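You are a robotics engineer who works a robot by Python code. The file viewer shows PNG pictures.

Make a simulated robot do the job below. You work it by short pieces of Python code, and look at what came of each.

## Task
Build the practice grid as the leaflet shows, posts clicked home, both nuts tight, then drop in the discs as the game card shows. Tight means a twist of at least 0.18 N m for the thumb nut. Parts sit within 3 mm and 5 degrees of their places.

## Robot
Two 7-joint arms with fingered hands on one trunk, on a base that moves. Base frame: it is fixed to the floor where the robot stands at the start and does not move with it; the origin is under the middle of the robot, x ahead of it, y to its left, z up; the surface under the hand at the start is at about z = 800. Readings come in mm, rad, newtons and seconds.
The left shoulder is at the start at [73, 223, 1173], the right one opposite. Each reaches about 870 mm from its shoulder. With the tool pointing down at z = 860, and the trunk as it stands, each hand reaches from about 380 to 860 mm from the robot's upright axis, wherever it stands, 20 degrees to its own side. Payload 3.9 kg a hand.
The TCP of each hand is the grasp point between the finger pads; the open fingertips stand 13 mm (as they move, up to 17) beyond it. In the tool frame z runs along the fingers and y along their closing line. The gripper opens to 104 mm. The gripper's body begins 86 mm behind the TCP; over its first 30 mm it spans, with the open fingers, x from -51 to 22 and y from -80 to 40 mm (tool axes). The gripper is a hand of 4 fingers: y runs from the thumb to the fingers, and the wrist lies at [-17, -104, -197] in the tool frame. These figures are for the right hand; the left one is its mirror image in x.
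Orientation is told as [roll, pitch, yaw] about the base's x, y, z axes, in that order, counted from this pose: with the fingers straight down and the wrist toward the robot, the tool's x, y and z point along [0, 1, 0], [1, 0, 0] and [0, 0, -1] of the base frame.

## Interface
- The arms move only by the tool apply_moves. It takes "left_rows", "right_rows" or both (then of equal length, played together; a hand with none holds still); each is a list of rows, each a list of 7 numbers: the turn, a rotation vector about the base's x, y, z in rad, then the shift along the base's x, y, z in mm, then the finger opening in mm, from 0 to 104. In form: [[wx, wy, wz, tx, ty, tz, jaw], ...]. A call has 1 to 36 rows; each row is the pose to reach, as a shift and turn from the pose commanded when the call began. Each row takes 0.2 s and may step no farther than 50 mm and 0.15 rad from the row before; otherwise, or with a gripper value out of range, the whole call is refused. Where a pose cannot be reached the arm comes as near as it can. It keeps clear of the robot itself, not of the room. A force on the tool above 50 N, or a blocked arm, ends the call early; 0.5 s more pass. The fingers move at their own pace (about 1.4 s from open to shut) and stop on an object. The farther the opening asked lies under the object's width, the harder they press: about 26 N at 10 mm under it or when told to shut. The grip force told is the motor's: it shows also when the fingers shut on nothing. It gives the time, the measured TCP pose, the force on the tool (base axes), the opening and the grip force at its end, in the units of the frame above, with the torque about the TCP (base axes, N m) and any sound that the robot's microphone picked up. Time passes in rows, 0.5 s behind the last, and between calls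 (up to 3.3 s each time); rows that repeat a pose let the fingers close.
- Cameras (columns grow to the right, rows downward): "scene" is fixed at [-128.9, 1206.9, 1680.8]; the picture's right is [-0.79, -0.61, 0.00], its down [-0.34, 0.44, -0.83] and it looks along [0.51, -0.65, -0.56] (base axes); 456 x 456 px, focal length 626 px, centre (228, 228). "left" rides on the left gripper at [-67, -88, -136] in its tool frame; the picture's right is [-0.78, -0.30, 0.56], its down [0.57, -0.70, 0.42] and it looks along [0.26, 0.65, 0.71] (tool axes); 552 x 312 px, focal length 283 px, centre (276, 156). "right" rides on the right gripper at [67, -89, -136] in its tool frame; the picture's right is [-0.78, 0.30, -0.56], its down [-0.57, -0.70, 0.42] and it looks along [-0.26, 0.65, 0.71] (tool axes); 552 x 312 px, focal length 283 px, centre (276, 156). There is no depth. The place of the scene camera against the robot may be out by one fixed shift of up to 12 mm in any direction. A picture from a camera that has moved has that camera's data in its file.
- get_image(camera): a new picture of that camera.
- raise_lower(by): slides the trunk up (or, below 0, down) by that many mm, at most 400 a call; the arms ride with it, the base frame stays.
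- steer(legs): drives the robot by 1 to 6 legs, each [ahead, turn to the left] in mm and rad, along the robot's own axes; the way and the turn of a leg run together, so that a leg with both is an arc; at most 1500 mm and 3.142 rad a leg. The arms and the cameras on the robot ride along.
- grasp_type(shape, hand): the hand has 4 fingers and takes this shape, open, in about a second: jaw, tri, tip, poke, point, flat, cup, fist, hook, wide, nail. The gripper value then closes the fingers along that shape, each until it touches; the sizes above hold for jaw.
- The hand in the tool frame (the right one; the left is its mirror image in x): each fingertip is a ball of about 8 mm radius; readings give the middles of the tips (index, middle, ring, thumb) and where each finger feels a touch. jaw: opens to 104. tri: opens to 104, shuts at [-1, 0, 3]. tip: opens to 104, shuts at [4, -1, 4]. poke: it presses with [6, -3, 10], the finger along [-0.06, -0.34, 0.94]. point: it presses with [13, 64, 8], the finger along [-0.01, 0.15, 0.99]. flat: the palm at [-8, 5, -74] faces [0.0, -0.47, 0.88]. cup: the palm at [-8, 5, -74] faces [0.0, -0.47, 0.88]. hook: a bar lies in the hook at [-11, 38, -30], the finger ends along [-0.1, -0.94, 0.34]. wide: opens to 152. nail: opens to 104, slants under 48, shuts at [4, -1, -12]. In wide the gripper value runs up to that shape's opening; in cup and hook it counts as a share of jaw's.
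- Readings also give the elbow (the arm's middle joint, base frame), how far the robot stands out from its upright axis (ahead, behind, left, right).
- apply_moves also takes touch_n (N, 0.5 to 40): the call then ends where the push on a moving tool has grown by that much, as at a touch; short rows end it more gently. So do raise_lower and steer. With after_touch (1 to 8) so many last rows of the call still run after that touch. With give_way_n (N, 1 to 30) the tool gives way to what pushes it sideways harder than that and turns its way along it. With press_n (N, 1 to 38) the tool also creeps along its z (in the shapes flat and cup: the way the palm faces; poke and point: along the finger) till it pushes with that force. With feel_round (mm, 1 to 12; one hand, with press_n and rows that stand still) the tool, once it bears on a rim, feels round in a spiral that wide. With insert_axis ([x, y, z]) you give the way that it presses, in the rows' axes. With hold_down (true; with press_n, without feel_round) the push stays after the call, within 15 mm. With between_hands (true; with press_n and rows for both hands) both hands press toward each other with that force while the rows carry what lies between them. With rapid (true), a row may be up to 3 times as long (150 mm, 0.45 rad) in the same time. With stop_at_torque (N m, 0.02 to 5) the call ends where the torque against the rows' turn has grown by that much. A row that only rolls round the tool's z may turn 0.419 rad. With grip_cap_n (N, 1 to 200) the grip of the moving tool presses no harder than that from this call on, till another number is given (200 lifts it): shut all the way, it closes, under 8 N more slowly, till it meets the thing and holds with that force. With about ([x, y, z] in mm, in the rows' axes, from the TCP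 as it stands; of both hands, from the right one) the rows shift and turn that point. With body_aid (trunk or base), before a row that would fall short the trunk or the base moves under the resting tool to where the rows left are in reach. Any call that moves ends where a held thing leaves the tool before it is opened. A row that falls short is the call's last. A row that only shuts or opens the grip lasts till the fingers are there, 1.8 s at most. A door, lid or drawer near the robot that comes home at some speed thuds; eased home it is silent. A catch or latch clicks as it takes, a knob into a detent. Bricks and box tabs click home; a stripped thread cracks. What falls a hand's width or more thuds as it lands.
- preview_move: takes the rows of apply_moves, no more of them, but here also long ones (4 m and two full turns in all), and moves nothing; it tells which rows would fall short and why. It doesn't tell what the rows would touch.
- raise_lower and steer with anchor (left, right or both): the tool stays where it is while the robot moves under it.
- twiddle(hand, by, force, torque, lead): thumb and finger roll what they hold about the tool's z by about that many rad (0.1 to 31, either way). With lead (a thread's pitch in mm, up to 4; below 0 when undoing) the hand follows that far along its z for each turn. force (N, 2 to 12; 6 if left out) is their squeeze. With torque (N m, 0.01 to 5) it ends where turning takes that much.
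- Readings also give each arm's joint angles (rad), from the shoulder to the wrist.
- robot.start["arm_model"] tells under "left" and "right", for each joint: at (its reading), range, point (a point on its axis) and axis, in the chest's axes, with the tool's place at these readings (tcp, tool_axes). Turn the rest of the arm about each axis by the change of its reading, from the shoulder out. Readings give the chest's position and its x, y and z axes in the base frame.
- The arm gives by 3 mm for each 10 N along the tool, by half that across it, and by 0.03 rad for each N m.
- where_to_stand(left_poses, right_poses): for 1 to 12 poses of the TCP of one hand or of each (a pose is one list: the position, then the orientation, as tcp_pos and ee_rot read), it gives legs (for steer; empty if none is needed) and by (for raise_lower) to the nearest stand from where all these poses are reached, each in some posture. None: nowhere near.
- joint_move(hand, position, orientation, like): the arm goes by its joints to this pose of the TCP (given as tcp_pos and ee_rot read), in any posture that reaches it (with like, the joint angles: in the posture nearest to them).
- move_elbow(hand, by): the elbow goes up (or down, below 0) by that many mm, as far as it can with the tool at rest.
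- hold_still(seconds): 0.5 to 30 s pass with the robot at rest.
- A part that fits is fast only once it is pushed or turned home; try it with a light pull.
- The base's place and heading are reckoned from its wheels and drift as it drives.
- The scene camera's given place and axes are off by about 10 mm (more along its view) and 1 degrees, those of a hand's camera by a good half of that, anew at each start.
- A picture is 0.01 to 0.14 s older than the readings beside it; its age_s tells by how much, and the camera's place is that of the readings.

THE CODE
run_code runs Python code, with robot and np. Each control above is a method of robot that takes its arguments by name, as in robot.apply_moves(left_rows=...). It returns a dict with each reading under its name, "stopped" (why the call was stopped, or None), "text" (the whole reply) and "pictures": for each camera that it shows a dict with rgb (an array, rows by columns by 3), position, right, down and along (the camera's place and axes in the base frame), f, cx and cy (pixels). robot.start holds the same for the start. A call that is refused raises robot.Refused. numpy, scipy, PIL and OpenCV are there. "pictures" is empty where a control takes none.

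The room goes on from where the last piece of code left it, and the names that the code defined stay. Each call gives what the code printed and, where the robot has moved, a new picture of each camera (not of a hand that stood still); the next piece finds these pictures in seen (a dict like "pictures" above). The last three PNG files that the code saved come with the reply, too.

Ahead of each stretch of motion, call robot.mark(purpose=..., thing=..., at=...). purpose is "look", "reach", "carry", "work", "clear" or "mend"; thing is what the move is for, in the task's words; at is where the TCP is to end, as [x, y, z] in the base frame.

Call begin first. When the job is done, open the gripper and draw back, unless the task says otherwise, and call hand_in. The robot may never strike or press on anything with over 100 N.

Request:
begin()

```text
The code runs in /workdir/runs/start0.
t: 0.0
left_tcp_pos: [413.7, 459.9, 1187.1]
left_ee_rot: [0.001, -0.002, 0.0]
left_force: [0.6, 0.0, 0.4]
left_torque: [-0.02, 0.03, -0.02]
left_opening: 103.5
left_gripper_force: 0.0
left_shape: jaw
left_fingertips: [[-12.1, 59.3, 2.9], [10.5, 60.0, 3.1], [35.3, 60.5, 0.3], [0.0, -59.6, 0.4]]
left_joint angles: [0.168, 1.169, 0.77, 2.155, 1.368, -1.974, 0.34]
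left_elbow: [124.5, 494.8, 1087.5]
right_tcp_pos: [488.7, 69.0, 1166.8]
right_ee_rot: [0.001, 0.001, 0.001]
right_force: [0.6, 0.1, 0.6]
right_torque: [-0.03, -0.01, -0.02]
right_opening: 103.7
right_gripper_force: 0.0
right_shape: jaw
right_fingertips: [[12.6, 59.0, 3.5], [-11.6, 59.5, 4.5], [-35.5, 59.2, 0.4], [-0.5, -59.7, 1.4]]
right_joint angles: [1.819, 0.726, -1.08, 1.667, -1.829, 1.681, -1.848]
right_elbow: [352.8, -281.6, 1304.0]
trunk travel left (down, up): [-625.0, 315.0]
robot x, y, heading: [1.5, 0.1, 0.0]
stands out: [565.0, 235.0, 567.0, 347.0]
chest position: [1.3, 0.8, 1171.9]
chest axes: [[1.0, 0.0, -0.0002], [0.0, 1.0, -0.0002], [0.0002, 0.0002, 1.0]]
at 0 s; pictures: scene, right, left
```

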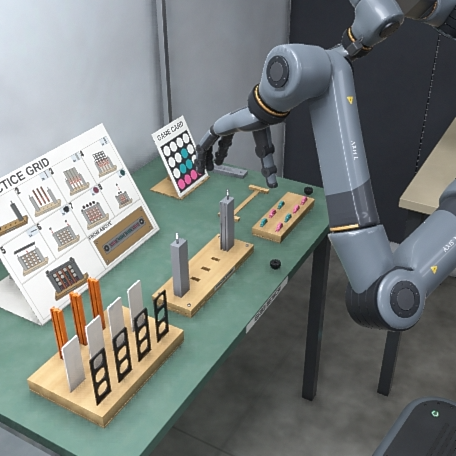

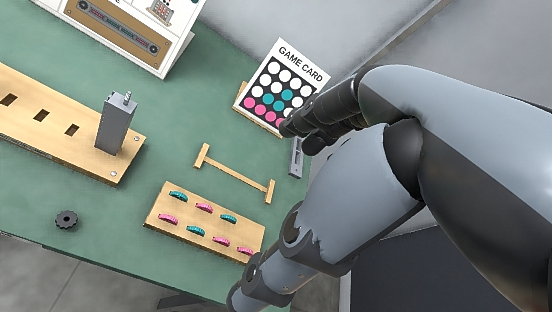

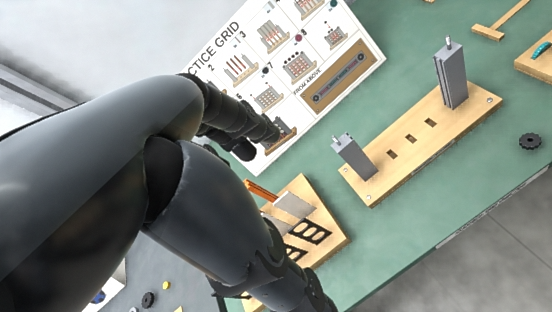

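```python
from PIL import Image
import cv2, json
print(robot.start.keys())
P=robot.start['pictures']
for k,v in P.items():
    print(k,{a:(b if a!='rgb' else b.shape) for a,b in v.items()})
def save(p,name,box=None,s=3):
    im=p['rgb'] if isinstance(p,dict) else p
    if box is not None:
        im=im[box[1]:box[3],box[0]:box[2]]
    im=cv2.resize(im,None,fx=s,fy=s,interpolation=cv2.INTER_CUBIC)
    Image.fromarray(im).save(name)
save(P['scene'],'a.png',s=3)
save(P['scene'],'b.png',box=(0,110,170,330),s=7)
save(P['left'],'c.png',box=(170,0,400,190),s=6)
print(robot.start['arm_model'])
```

```text
dict_keys(['stopped', 'text', 't', 'left_tcp_pos', 'left_ee_rot', 'left_force', 'left_torque', 'left_opening', 'left_gripper_force', 'left_shape', 'left_fingertips', 'left_joint angles', 'left_elbow', 'right_tcp_pos', 'right_ee_rot', 'right_force', 'right_torque', 'right_opening', 'right_gripper_force', 'right_shape', 'right_fingertips', 'right_joint angles', 'right_elbow', 'trunk travel left (down, up)', 'robot x, y, heading', 'stands out', 'chest position', 'chest axes', 'pictures', 'arm_model'])
scene {'position': array([-128.9, 1206.9, 1680.8]), 'right': array([-0.7896, -0.6136,  0.    ]), 'down': array([-0.343 ,  0.4414, -0.8292]), 'along': array([ 0.5088, -0.6547, -0.559 ]), 'f': 626.2, 'cx': 228.0, 'cy': 228.0, 'age_s': 0.114, 'rgb': (456, 456, 3)}
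right {'position': array([ 398.3,  137.6, 1301.9]), 'right': array([ 0.2983, -0.7745,  0.5578]), 'down': array([-0.6999, -0.5749, -0.4239]), 'along': array([ 0.6489, -0.264 , -0.7135]), 'f': 283.4, 'cx': 276.0, 'cy': 156.0, 'age_s': 0.117, 'rgb': (312, 552, 3)}
left {'position': array([ 324.9,  390.8, 1323. ]), 'right': array([-0.2992, -0.7745, -0.5573]), 'down': array([-0.7002,  0.575 , -0.4233]), 'along': array([ 0.6483,  0.2636, -0.7144]), 'f': 283.4, 'cx': 276.0, 'cy': 156.0, 'age_s': 0.112, 'rgb': (312, 552, 3)}
{'left': {'at': [0.16773, 1.16885, 0.77039, 2.15513, 1.36851, -1.97362, 0.33964], 'range': [[-1.15192, 2.96706], [-0.40143, 2.56563], [-2.56563, 2.56563], [0.03491, 2.51327], [-2.86234, 2.86234], [-2.00713, 2.00713], [-3.00197, 3.00197]], 'point': [[69.8, 153.3, 0.1], [73.2, 222.8, 0.4], [82.6, 302.4, -32.8], [122.9, 495.3, -87.9], [185.5, 488.5, 6.0], [307.7, 475.5, 211.9], [340.8, 475.5, 168.0]], 'axis': [[0.0, -0.9553, -0.2957], [0.986, -0.0493, 0.1596], [-0.1078, -0.9177, 0.3825], [0.7782, -0.3173, -0.542], [-0.4566, 0.3068, -0.8351], [-0.2662, -0.9428, -0.2008], [-0.6019, -0.0001, 0.7986]], 'slides': [False, False, False, False, False, False, False], 'tcp': [412.2, 458.7, 15.3], 'tool_axes': [[0.0001, 1.0, 0.0002], [1.0, -0.0001, 0.0001], [0.0001, 0.0002, -1.0]]}, 'right': {'at': [1.81916, 0.72658, -1.08001, 1.66766, -1.82841, 1.68023, -1.84795], 'range': [[-1.15192, 2.96706], [-0.40143, 2.56563], [-2.56563, 2.56563], [0.03491, 2.51327], [-2.86234, 2.86234], [-2.00713, 2.00713], [-3.00197, 3.00197]], 'point': [[69.8, -153.7, 0.1], [89.7, -215.7, 24.5], [166.3, -244.2, 53.7], [352.0, -283.2, 130.2], [395.3, -186.0, 168.4], [383.1, 52.4, 191.0], [416.2, 52.4, 147.1]], 'axis': [[0.0, -0.9554, 0.2954], [0.246, -0.2863, -0.926], [0.8824, -0.3292, 0.3362], [-0.406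, -0.1716, 0.8976], [0.1514, 0.956, 0.2512], [-0.7681, 0.2737, -0.5789], [0.6019, 0.0003, -0.7986]], 'slides': [False, False, False, False, False, False, False], 'tcp': [487.6, 69.3, -5.6], 'tool_axes': [[-0.0001, 1.0, 0.0002], [1.0, 0.0001, 0.0001], [0.0001, 0.0002, -1.0]]}}
at 0 s; pictures: a.png, b.png, c.png
```

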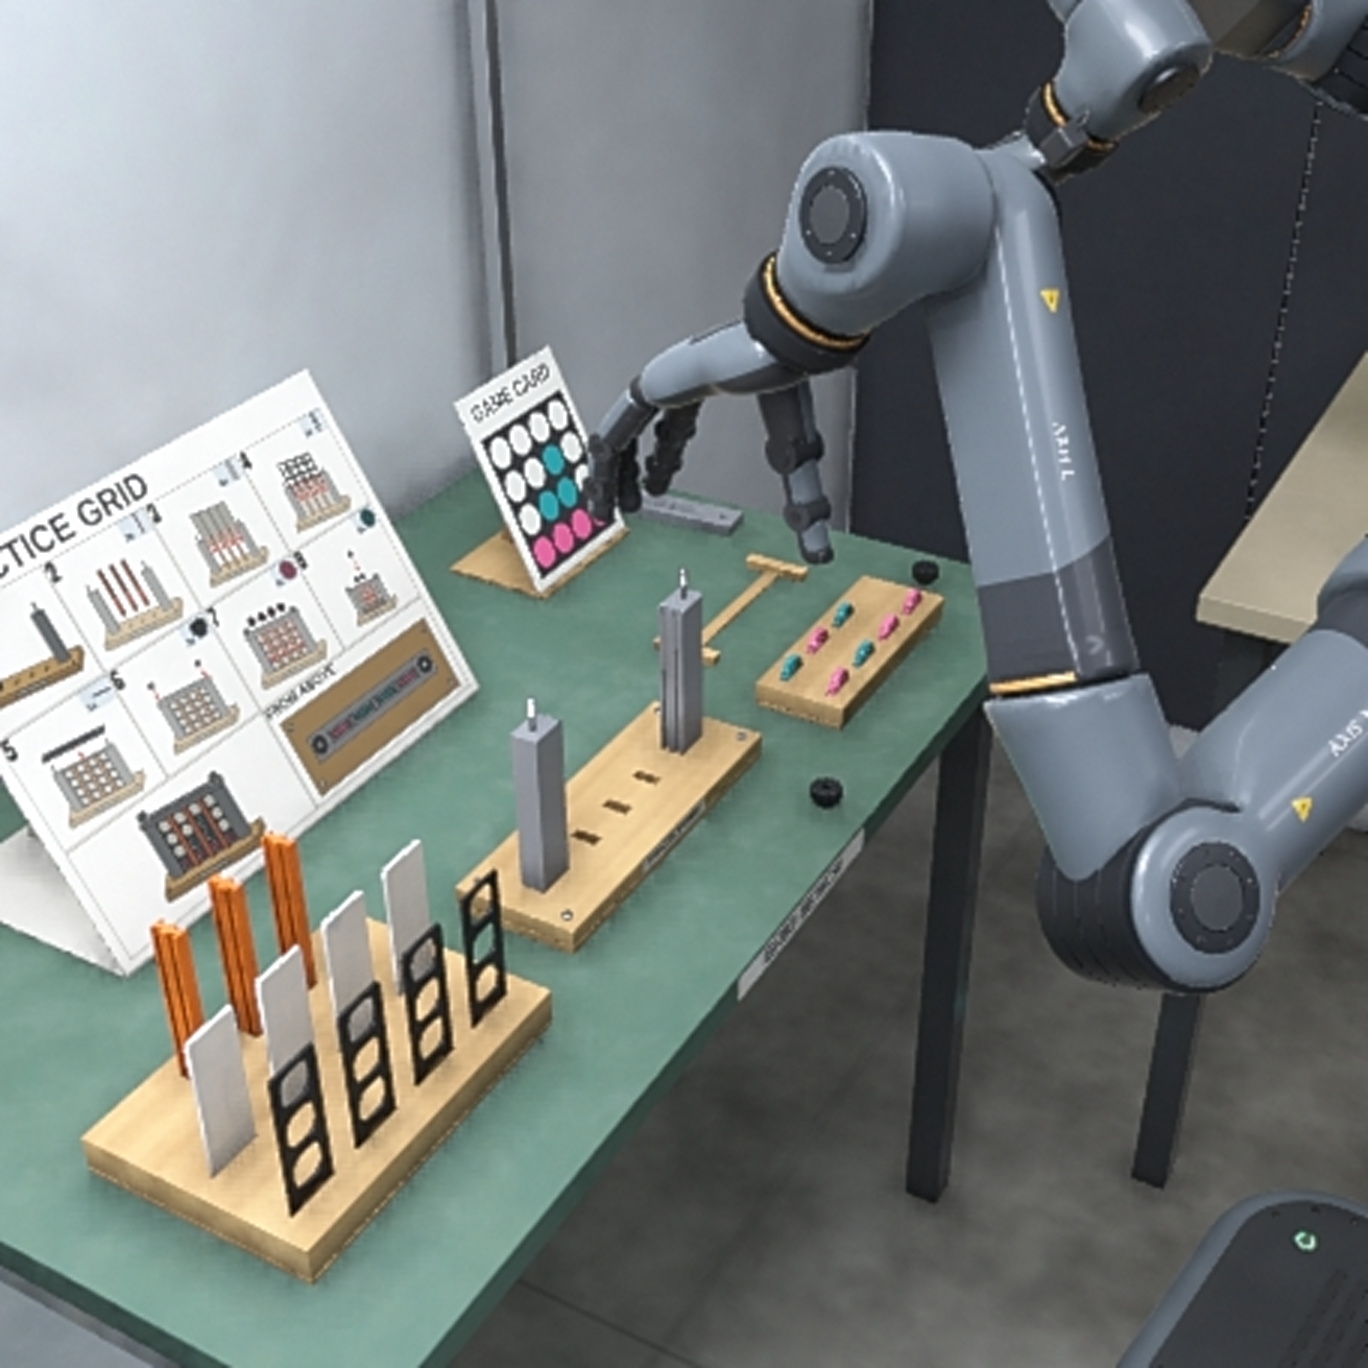

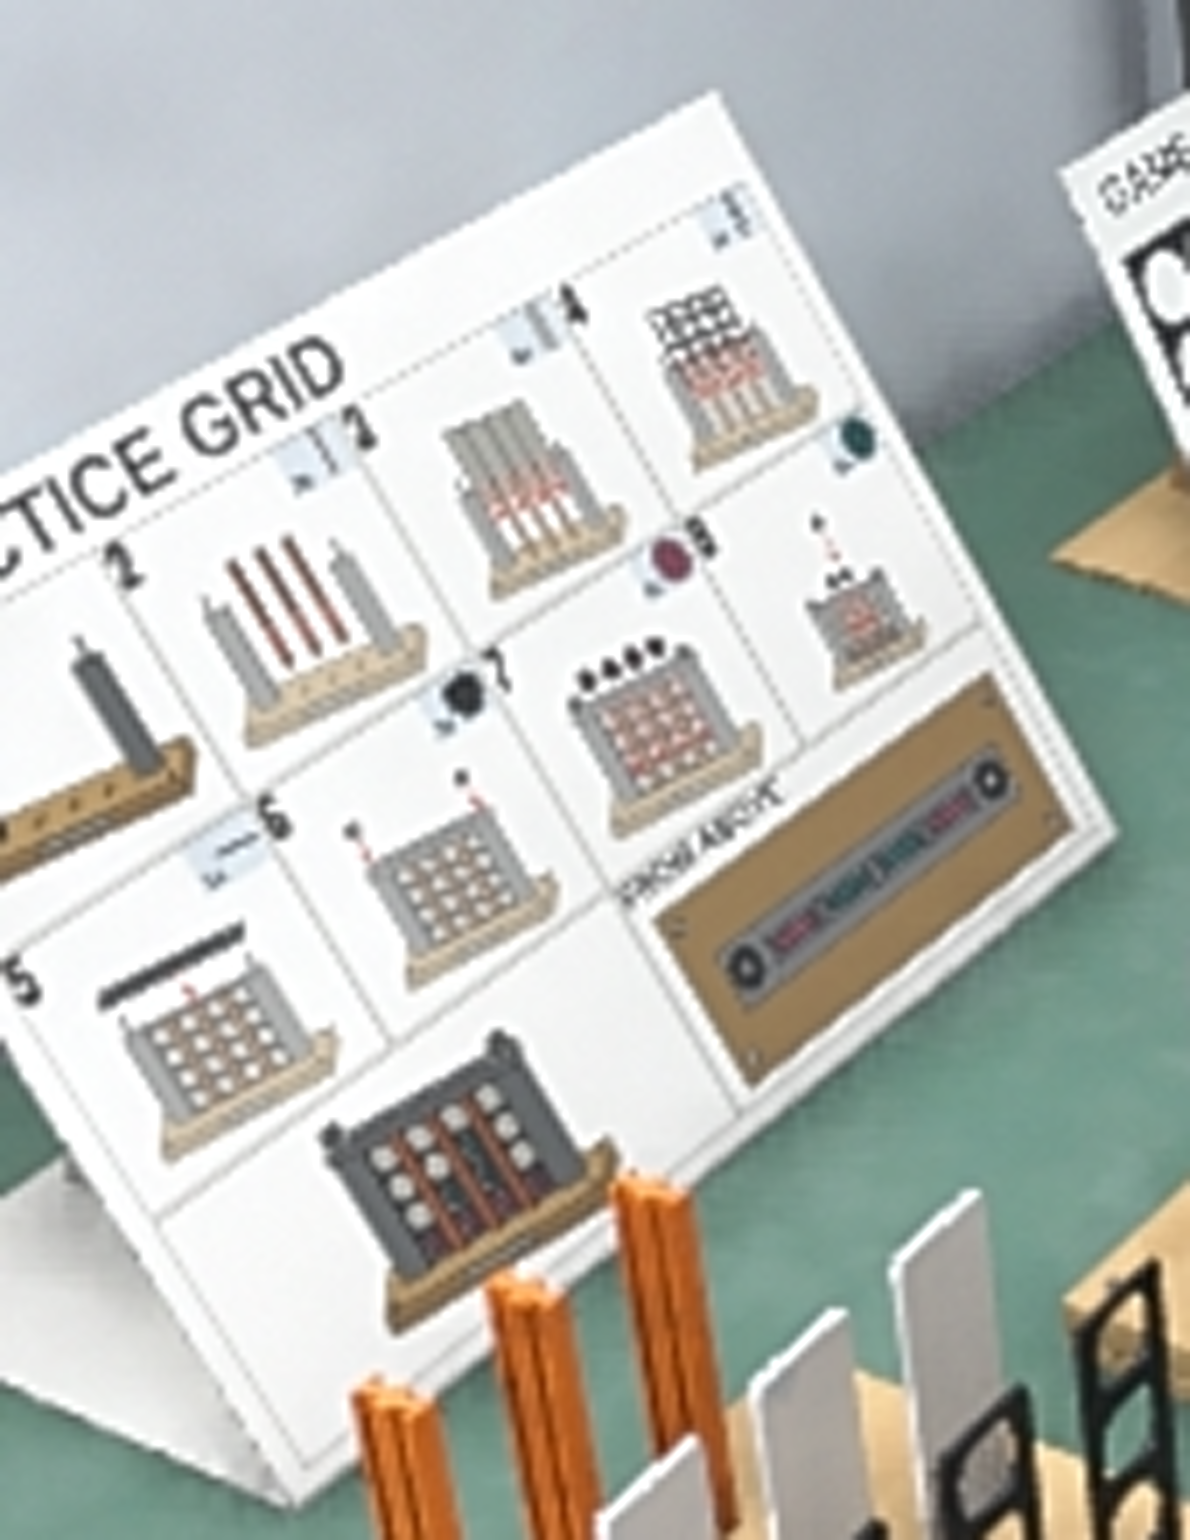

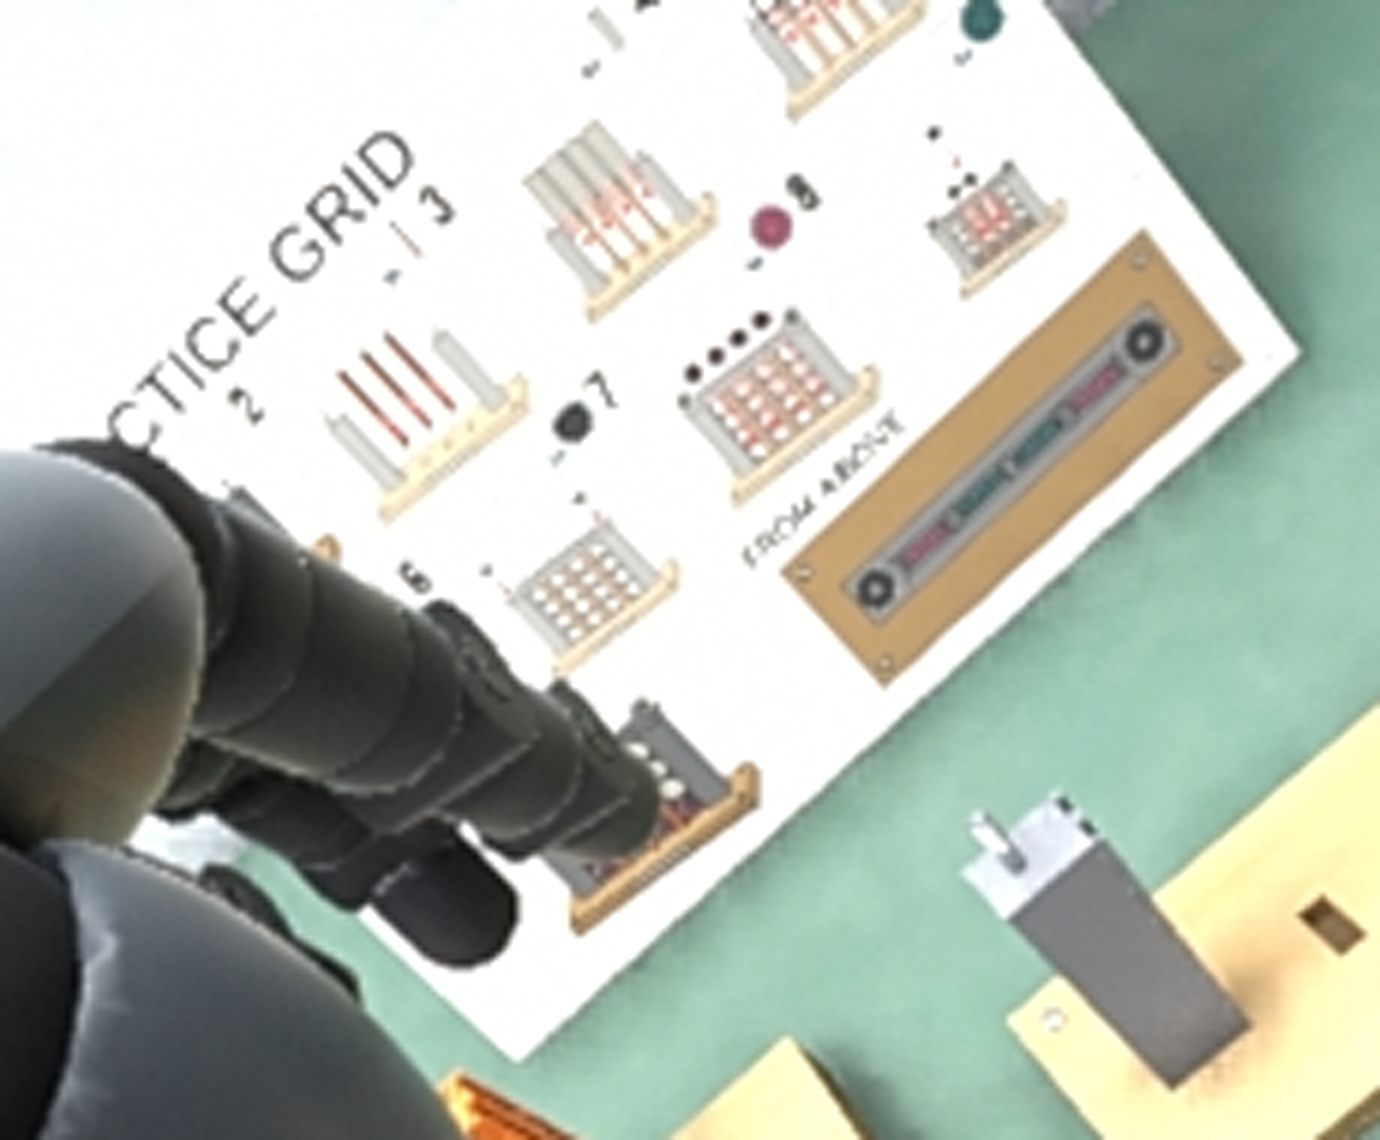

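```python
save(P['right'],'a.png',box=(0,0,340,312),s=4)
save(P['left'],'b.png',box=(220,0,552,312),s=4)
save(P['scene'],'c.png',box=(20,260,200,440),s=7)
```

```text
at 0 s; pictures: a.png, b.png, c.png
```

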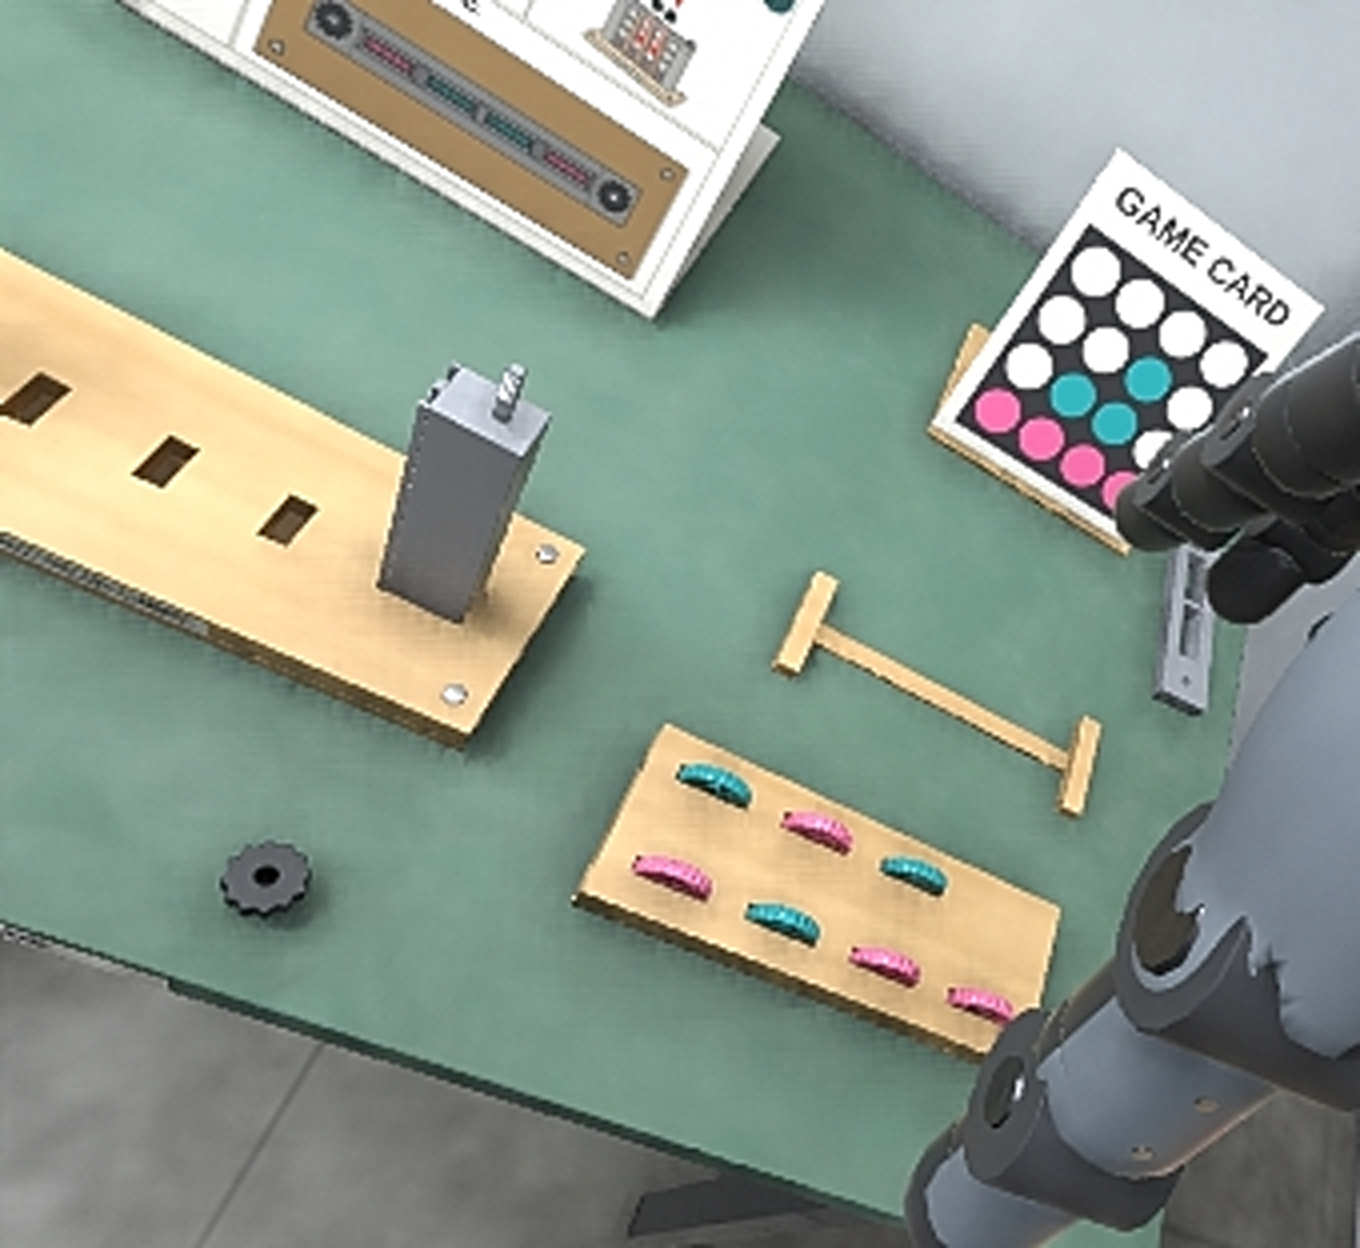

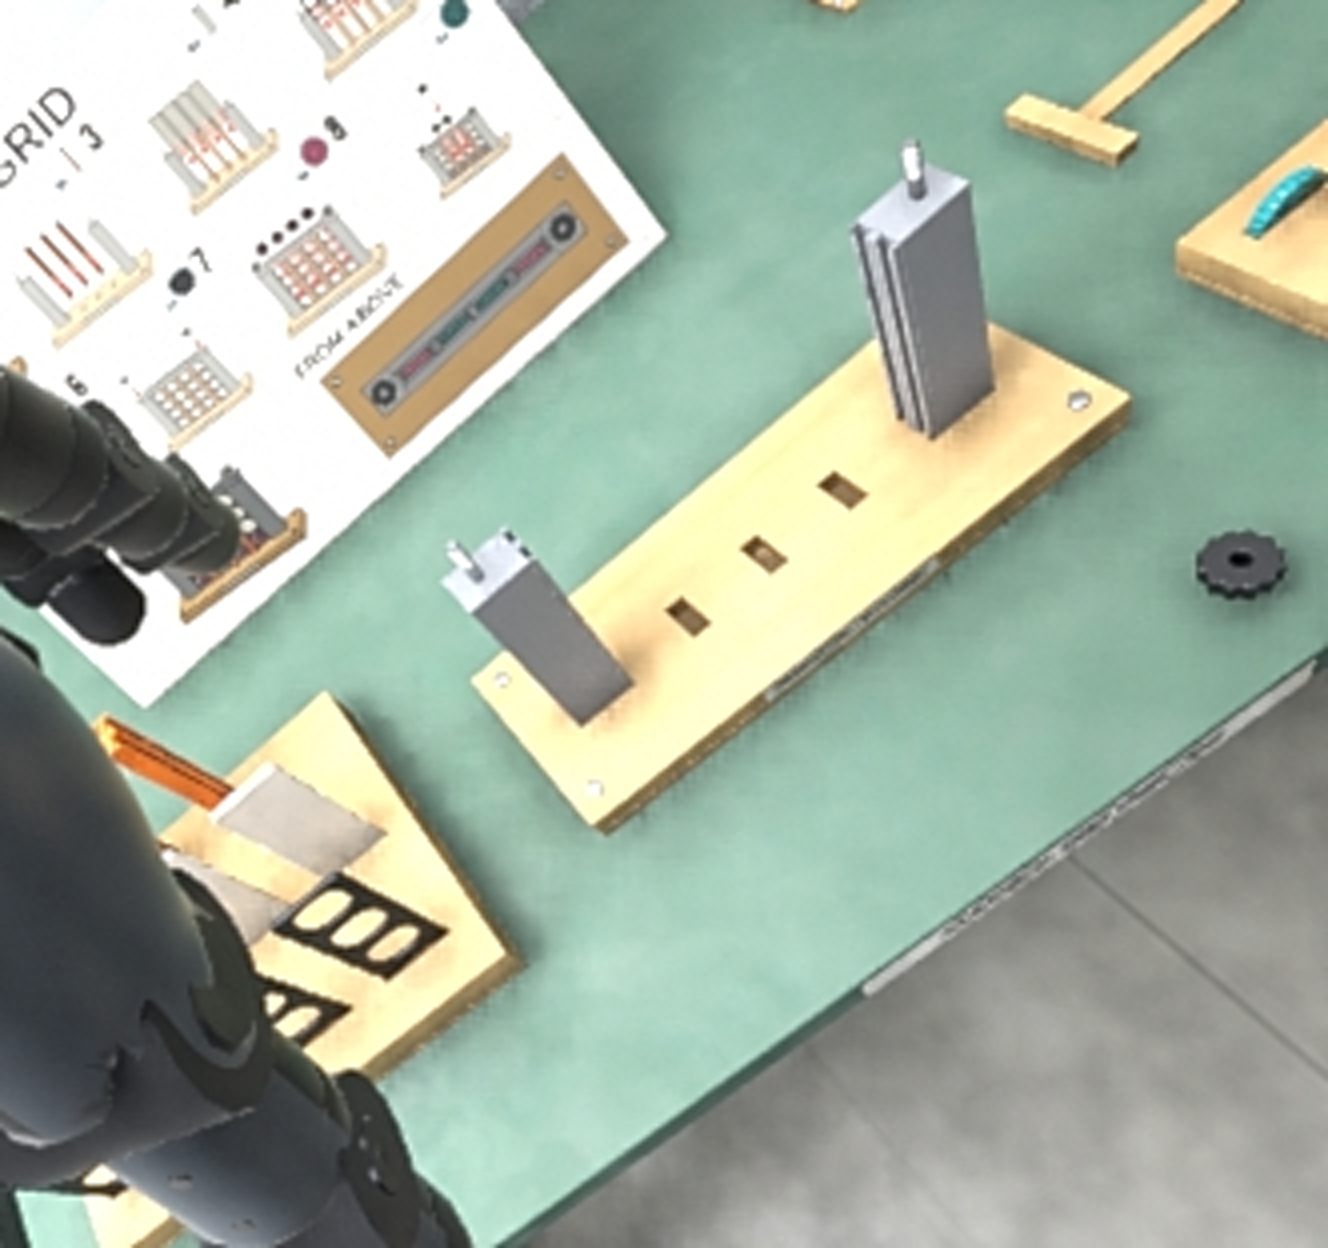

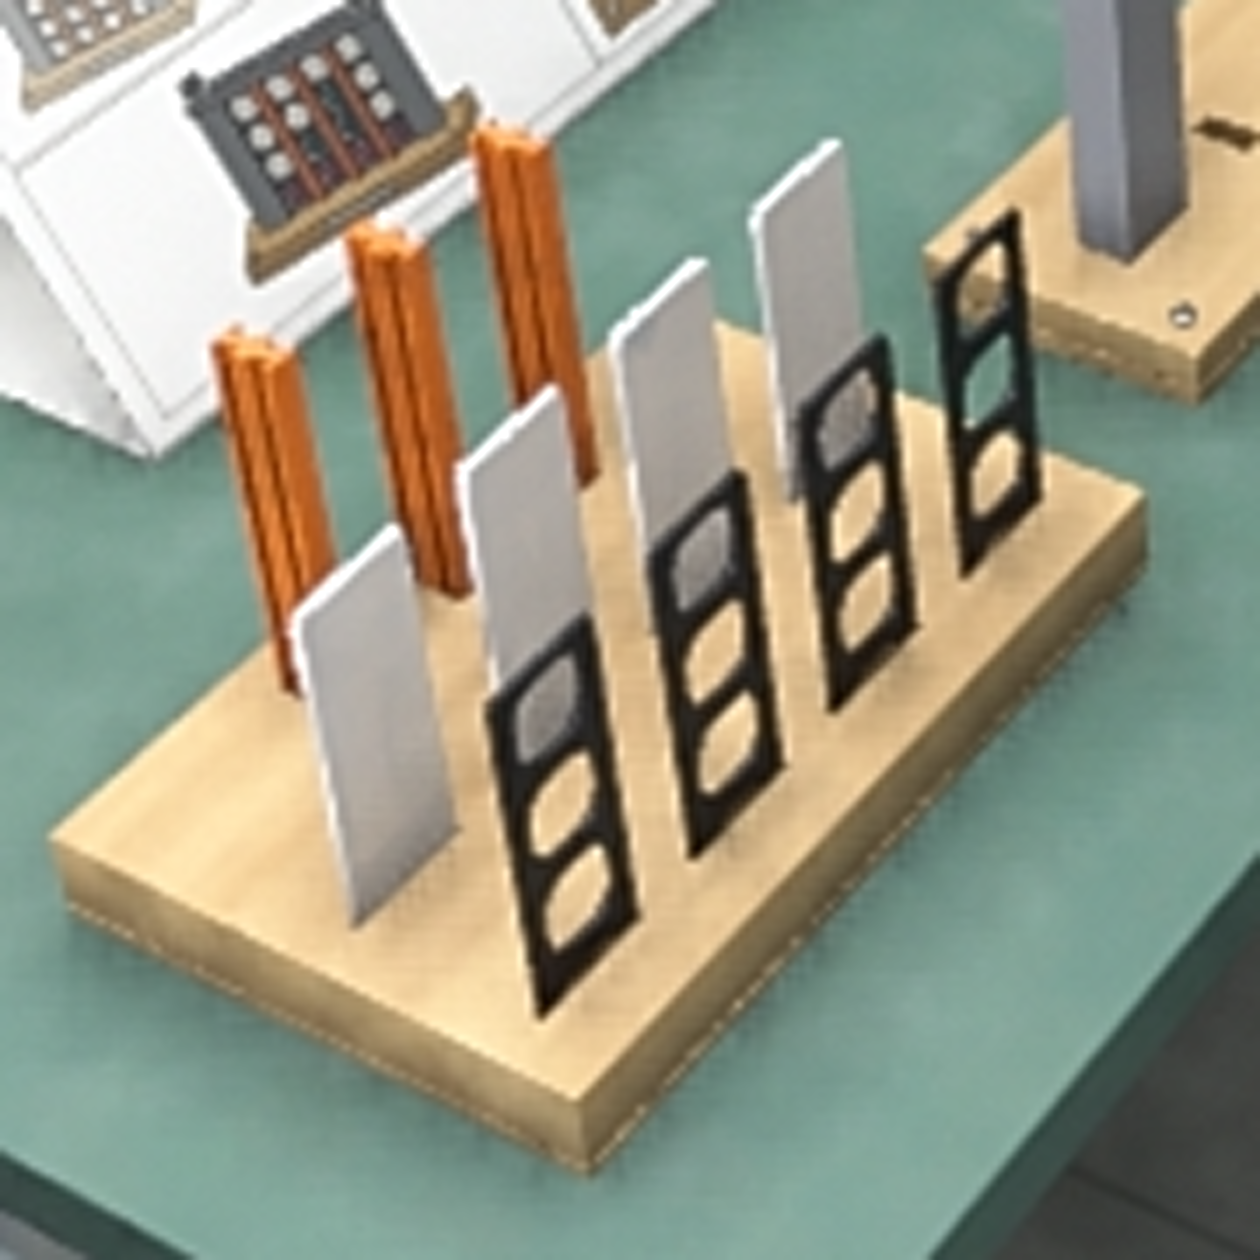

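```python
from scipy.spatial.transform import Rotation as Rot
from scipy.optimize import least_squares
np.set_printoptions(precision=2,suppress=True,linewidth=160)
def ray(p,uv):
    d=np.array(p['along'])+np.array(p['right'])*(uv[0]-p['cx'])/p['f']+np.array(p['down'])*(uv[1]-p['cy'])/p['f']
    return np.array(p['position'],float),d/np.linalg.norm(d)
def proj(p,X):
    X=np.asarray(X,float)-p['position']
    z=X@p['along']
    return np.stack([p['cx']+p['f']*(X@p['right'])/z,p['cy']+p['f']*(X@p['down'])/z],-1)
def onz(p,uv,z):
    o,d=ray(p,uv); return o+d*(z-o[2])/d[2]
def tri(obs):
    A=np.zeros((3,3));b=np.zeros(3)
    for p,uv in obs:
        o,d=ray(p,uv);M=np.eye(3)-np.outer(d,d);A+=M;b+=M@o
    X=np.linalg.solve(A,b)
    return X,[np.round(proj(p,X)-uv,1) for p,uv in obs]
R_=lambda x,y:(P['right'],np.array([x/4,y/4]))
L_=lambda x,y:(P['left'],np.array([220+x/4,y/4]))
S_=lambda x,y:(P['scene'],np.array([x/3,y/3]))
pts={'studR':[R_(517,368),L_(912,145),S_(684,570)],
'baseFR':[R_(465,735),L_(1130,397),S_(762,738)],
'h1':[R_(288,520),L_(842,489),S_(646,777)],
'h2':[R_(166,461),L_(763,553),S_(617,806)],
'h3':[R_(35,399),L_(688,617),S_(586,836)],
'nut':[R_(266,876),L_(1240,560),S_(826,787)],
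'screwFR':[R_(454,693),L_(1079,400),S_(741,736)],
'leafBR':[R_(655,318),L_(667,234),S_(480,686)],
'drackBL':[R_(668,725),L_(1177,243),S_(756,686)],
}
for k,o in pts.items():
    print(k,tri(o),tri(o[:2])[0])
print('studL',tri([L_(452,546),S_(531,702)]))
print('baseFL',tri([L_(595,822),S_(574,930)]))
print('baseBL',tri([L_(472,680),S_(457,884)]))
print('rackFR',tri([L_(512,955),S_(551,991)]))
print('rackBR',tri([L_(327,691),S_(368,917)]))
print('barnear',tri([R_(1186,681),S_(722,515)]))
```

```text
studR (array([631.24, 226.21, 966.42]), [array([3. , 8.6]), array([-9.9, 10.4]), array([ 0.7, -6.4])]) [ 610.15  224.86 1001.52]
baseFR (array([587.36, 181.47, 800.34]), [array([4.2, 5.5]), array([-9. ,  8.6]), array([ 0.1, -5. ])]) [567.9  185.58 853.84]
h1 (array([624.52, 285.99, 804.59]), [array([4.9, 5.9]), array([-6.5,  7. ]), array([ 0. , -4.9])]) [603.2  280.93 853.91]
h2 (array([618.35, 330.18, 805.48]), [array([5.6, 6.3]), array([-5.8,  6.7]), array([-0.3, -4.9])]) [598.34 321.75 853.42]
h3 (array([612.05, 374.22, 805.86]), [array([6.2, 6.6]), array([-5.4,  6. ]), array([-0.2, -4.6])]) [593.09 362.63 852.06]
nut (array([508.5 , 202.81, 796.49]), [array([4.9, 5. ]), array([-9.7,  7.2]), array([ 0.5, -4. ])]) [497.47 204.64 843.42]
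screwFR (array([597.98, 195.22, 804.66]), [array([4. , 5.6]), array([-8.7,  7.8]), array([ 0.3, -4.7])]) [578.1  197.87 855.65]
leafBR (array([839.47, 249.35, 788.49]), [array([2.5, 5.8]), array([-4.8,  7.5]), array([-0.5, -6.4])]) [795.8  247.05 846.1 ]
drackBL (array([639.15, 118.44, 797.38]), [array([3.1, 5.4]), array([-9.4,  9.2]), array([ 0.1, -5.1])]) [613.49 128.95 854.06]
studL (array([620.92, 422.23, 942.84]), [array([2.4, 2.5]), array([-1.9, -2. ])])
baseFL (array([560.81, 451.55, 782.07]), [array([1. , 0.9]), array([-1. , -0.6])])
baseBL (array([663.88, 466.49, 784.09]), [array([1.6, 1.6]), array([-1.7, -1.4])])
rackFR (array([522.9 , 517.43, 792.63]), [array([0.5, 0.4]), array([-0.5, -0.3])])
rackBR (array([692.67, 537.68, 795.92]), [array([4.6, 5. ]), array([-5. , -5.1])])
barnear (array([ 867.97, -126.23,  772.91]), [array([-1.9,  3.5]), array([-2.4, -2.6])])
at 0 s; pictures: none, as the robot has not moved
```

```python
R0=np.array([[0,1,0],[1,0,0],[0,0,-1.]])  # columns: tool axes in base
def Rtool(rpy): return Rot.from_euler('xyz',rpy).as_matrix()@R0
def view(p,name,box=None,s=4,pts=None,lines=None,circ=None,grid=10,gamma=1.0):
    im=p['rgb'] if isinstance(p,dict) else p
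    if box is None: box=(0,0,im.shape[1],im.shape[0])
    box=[int(max(0,box[0])),int(max(0,box[1])),int(min(im.shape[1],box[2])),int(min(im.shape[0],box[3]))]
    im=im[box[1]:box[3],box[0]:box[2]]
    if gamma!=1: im=(255*(im/255.)**gamma).astype(np.uint8)
    im=cv2.resize(im,None,fx=s,fy=s,interpolation=cv2.INTER_CUBIC).copy()
    T=lambda uv:(int(round(((uv[0]-box[0])*s-.5)*16)),int(round(((uv[1]-box[1])*s-.5)*16)))
    if pts is not None:
        for uv in pts: cv2.circle(im,T(uv),2*16,(255,0,0),-1,cv2.LINE_AA,4)
    if lines is not None:
        for l in lines: cv2.line(im,T(l[0]),T(l[1]),l[2] if len(l)>2 else (255,0,0),1,cv2.LINE_AA,4)
    if circ is not None:
        for uv,r in circ: cv2.circle(im,T(uv),int(r*s*16),(255,255,0),1,cv2.LINE_AA,4)
    if grid:
        for x in range(-(-box[0]//grid)*grid,box[2],grid):
            cv2.line(im,(int((x-box[0])*s),0),(int((x-box[0])*s),8),(255,0,255),1); cv2.putText(im,str(x),(int((x-box[0])*s)+2,18),0,0.35,(255,0,255),1)
        for y in range(-(-box[1]//grid)*grid,box[3],grid):
            cv2.line(im,(0,int((y-box[1])*s)),(8,int((y-box[1])*s)),(255,0,255),1); cv2.putText(im,str(y),(10,int((y-box[1])*s)+4),0,0.35,(255,0,255),1)
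    Image.fromarray(im).save(name)
st=robot.start
for h,n in (('left','a.png'),('right','b.png')):
    Rt=Rtool(st[h+'_ee_rot']); tp=np.array(st[h+'_tcp_pos'])
    X=np.array(st[h+'_fingertips'])@Rt.T+tp
    p=P[h]
    c=[(proj(p,x),8*p['f']/((x-p['position'])@p['along'])) for x in X]
    print(h,c)
    print(Rt.T@(p['position']-tp),Rt.T@p['right'],Rt.T@p['down'],Rt.T@p['along'])
    view(p,n,box=(190,90,370,312),s=6,circ=c,gamma=0.6)
```

```text
left [(array([260.94, 139.52]), np.float64(10.789740973820946)), (array([238.35, 156.47]), np.float64(10.46419113290298)), (array([212.4 , 172.73]), np.float64(10.235620255996038)), (array([304.99, 318.19]), np.float64(16.843519527521263))]
[ -68.96  -88.53 -136.15] [-0.78 -0.3   0.56] [ 0.57 -0.7   0.42] [0.26 0.65 0.72]
right [(array([290.19, 137.67]), np.float64(10.764057790388481)), (array([313.52, 156.46]), np.float64(10.395903780329235)), (array([339.49, 172.09]), np.float64(10.244378068239453)), (array([248.01, 315.15]), np.float64(16.728524931193135))]
[  68.83  -90.47 -134.94] [-0.77  0.3  -0.56] [-0.57 -0.7   0.42] [-0.27  0.65  0.71]
at 0 s; pictures: a.png, b.png
```

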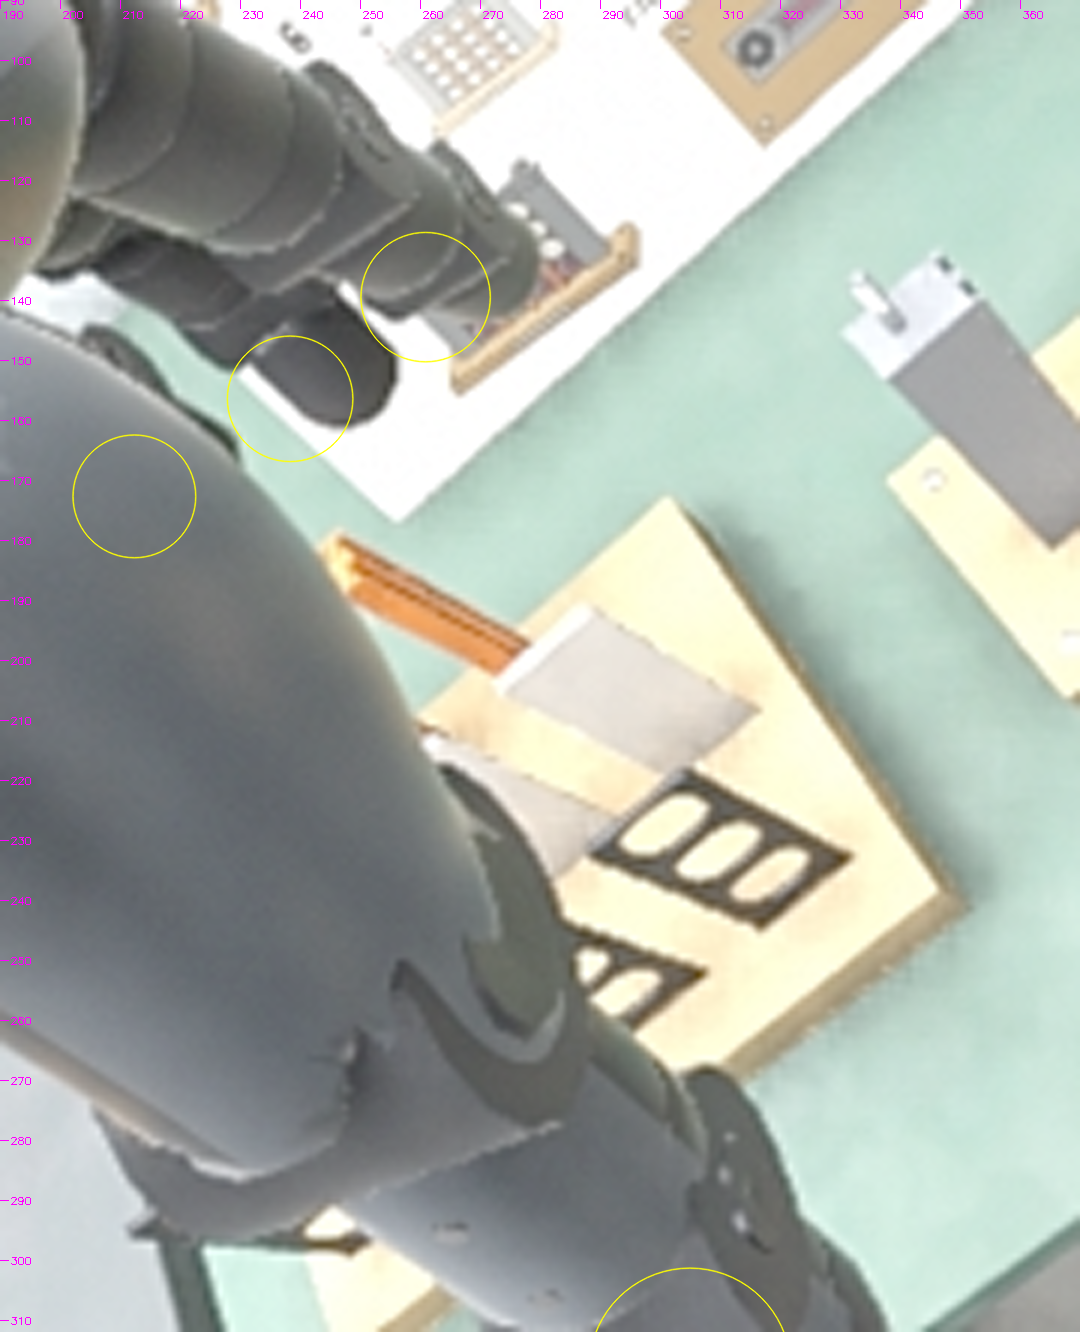

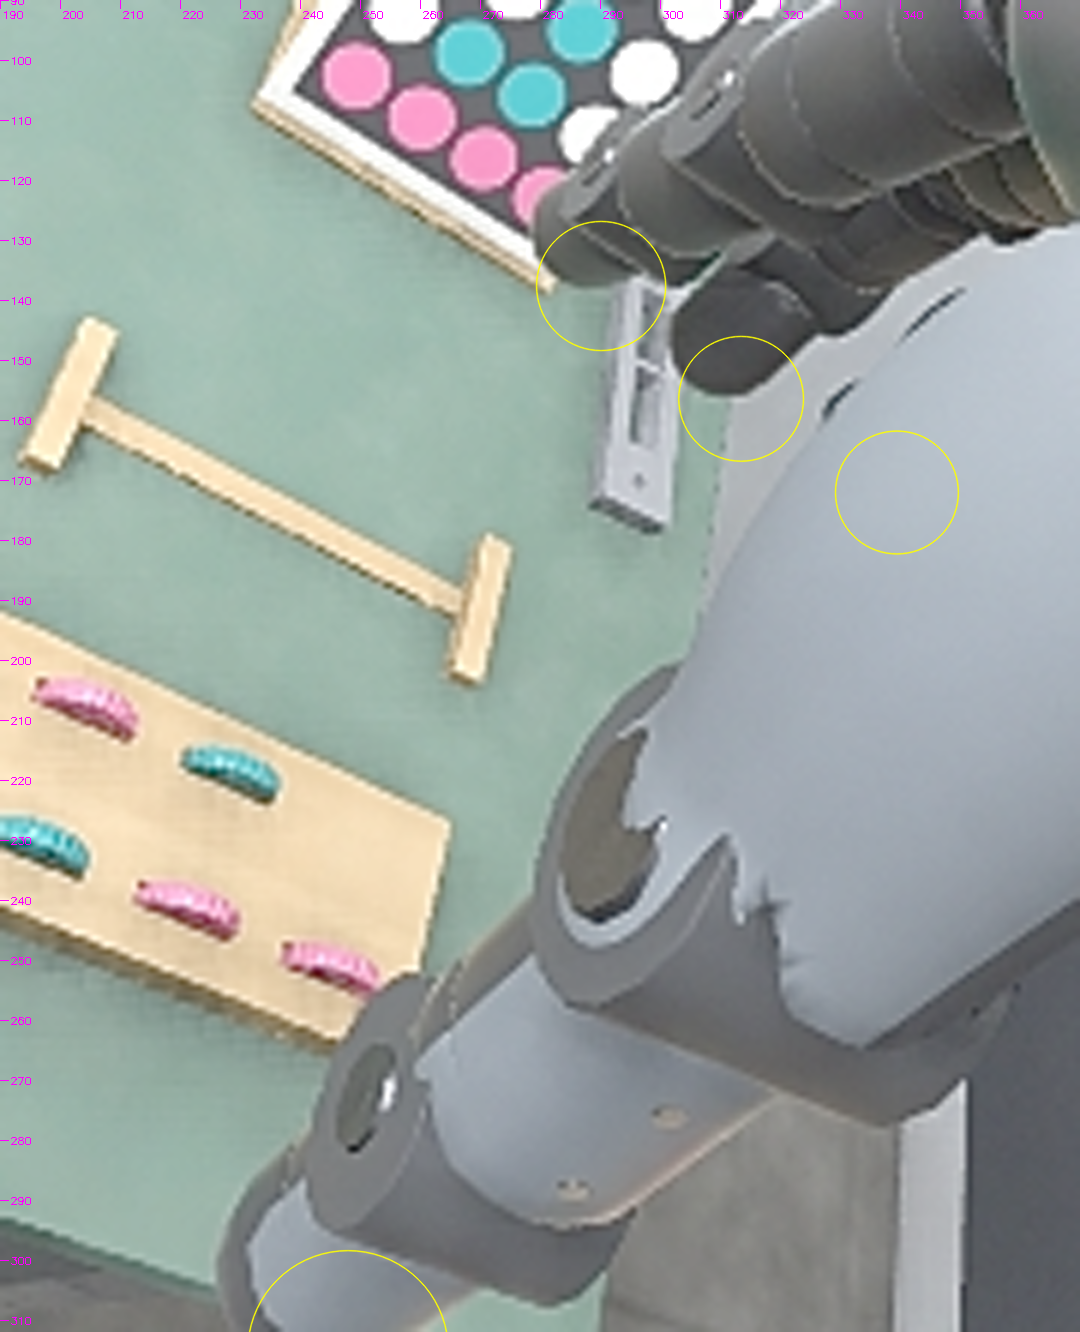

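```python
CAL={'left':np.zeros(6),'right':np.zeros(6),'scene':np.zeros(6)}
def cam(p,name,c=None):
    c=CAL[name] if c is None else c
    M=np.stack([p['right'],p['down'],p['along']],1)
    u,_,vt=np.linalg.svd(M);M=u@vt
    M2=M@Rot.from_rotvec(c[:3]).as_matrix()
    q=dict(p);q['position']=np.array(p['position'])+M@c[3:6];q['right'],q['down'],q['along']=M2.T
    return q
ob=[]
for k,o in pts.items():
    for (p,uv),n in zip(o,('right','left','scene')): ob.append((k,n,uv))
extra={'studL':[L_(452,546),S_(531,702)],'baseFL':[L_(595,822),S_(574,930)],'baseBL':[L_(472,680),S_(457,884)],'rackFR':[L_(505,950),S_(551,991)],'rackBR':[L_(327,691),S_(368,917)],
'post1':[L_(106,735),S_(279,838)],'w1a':[L_(268,764),S_(417,841)],'w1b':[L_(214,818),S_(382,870)],'k1a':[L_(338,872),S_(496,871)],'k1b':[L_(275,930),S_(460,898)],'k1c':[L_(448,931),S_(506,994)],'k1d':[L_(388,980),S_(472,1029)],'leafBL':[L_(146,708),S_(126,976)]}
for k,o in extra.items():
    for (p,uv),n in zip(o,('left','scene')): ob.append((k,n,uv))
ob+= [('barnear','right',R_(1186,681)[1]),('barnear','scene',S_(722,515)[1]),('drackFL','right',R_(573,890)[1]),('drackFL','scene',S_(839,712)[1]),('drackBRt','right',R_(1060,908)[1]),('drackBRt','scene',S_(866,575)[1]),
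('cardTL','right',R_(1118,148)[1]),('cardTL','scene',S_(453,403)[1]),('cardTR','right',R_(1324,307)[1]),('cardTR','scene',S_(549,346)[1])]
names=sorted({o[0] for o in ob})
X0=np.array([tri([(P[n],uv) for k,n,uv in ob if k==kk])[0] for kk in names])
tipobs={'left':[(0,(268.7,132.5)),(1,(245.8,151.0))],'right':[(0,(289.7,127.0)),(1,(312,145.3))]}
def res(x):
    C={n:x[6*i:6*i+6] for i,n in enumerate(('left','right','scene'))}
    X=dict(zip(names,x[18:].reshape(-1,3)))
    cs={n:cam(P[n],n,C[n]) for n in C}
    r=[(proj(cs[n],X[k])-uv)/0.6 for k,n,uv in ob]
    for h in tipobs:
        T=np.array(st[h+'_fingertips'])@Rtool(st[h+'_ee_rot']).T+st[h+'_tcp_pos']
        for i,uv in tipobs[h]: r.append((proj(cs[h],T[i])-uv)/1.5)
        r+= [C[h][:3]/0.01,C[h][3:]/4]
    r+=[C['scene'][:3]/0.015,C['scene'][3:]/10]
    zs=np.array([X[k][2] for k in ('h1','h2','h3','baseFR','baseFL','baseBL')]);r.append((zs-zs.mean())/0.5)
    r.append(np.array([X['studL'][2]-X['studR'][2]]))
    return np.concatenate(r)
sol=least_squares(res,np.r_[np.zeros(18),X0.ravel()],x_scale='jac',loss='soft_l1')
print(sol.cost)
for i,n in enumerate(('left','right','scene')):
    CAL[n]=sol.x[6*i:6*i+6];print(n,np.degrees(CAL[n][:3]),CAL[n][3:])
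W=dict(zip(names,sol.x[18:].reshape(-1,3)))
for k in names: print(k,W[k])
```

```text
29.047373387410428
left [-0.98  0.11 -0.08] [-6.25  0.82  2.13]
right [-0.19  0.16  0.11] [ 0.02  7.53 -0.9 ]
scene [ 0.92  0.1  -0.05] [ 6.61 -0.31  0.57]
barnear [ 836.88 -113.59  813.41]
baseBL [637.44 471.61 824.34]
baseFL [539.46 456.88 824.25]
baseFR [575.71 183.63 824.18]
cardTL [971.86 110.64 975.81]
cardTR [988.15 -37.26 977.53]
drackBL [625.75 122.99 821.08]
drackBRt [649.9  -80.44 827.75]
drackFL [545.27 116.21 823.5 ]
h1 [613.03 284.6  824.24]
h2 [607.41 327.6  824.25]
h3 [601.4  370.41 824.21]
k1a [529.4  539.65 934.39]
k1b [523.53 574.17 936.11]
k1c [528.09 539.3  830.88]
k1d [523.51 576.45 829.67]
leafBL [768.73 665.18 802.71]
leafBR [823.76 249.31 806.62]
nut [500.07 203.63 818.23]
post1 [645.12 613.75 950.21]
rackBR [670.92 538.2  825.81]
rackFR [506.91 519.13 831.16]
screwFR [586.62 196.55 826.29]
studL [594.91 429.71 979.13]
studR [622.16 225.63 979.44]
w1a [589.43 549.23 935.64]
w1b [584.65 583.54 934.26]
at 0 s; pictures: none, as the robot has not moved
```

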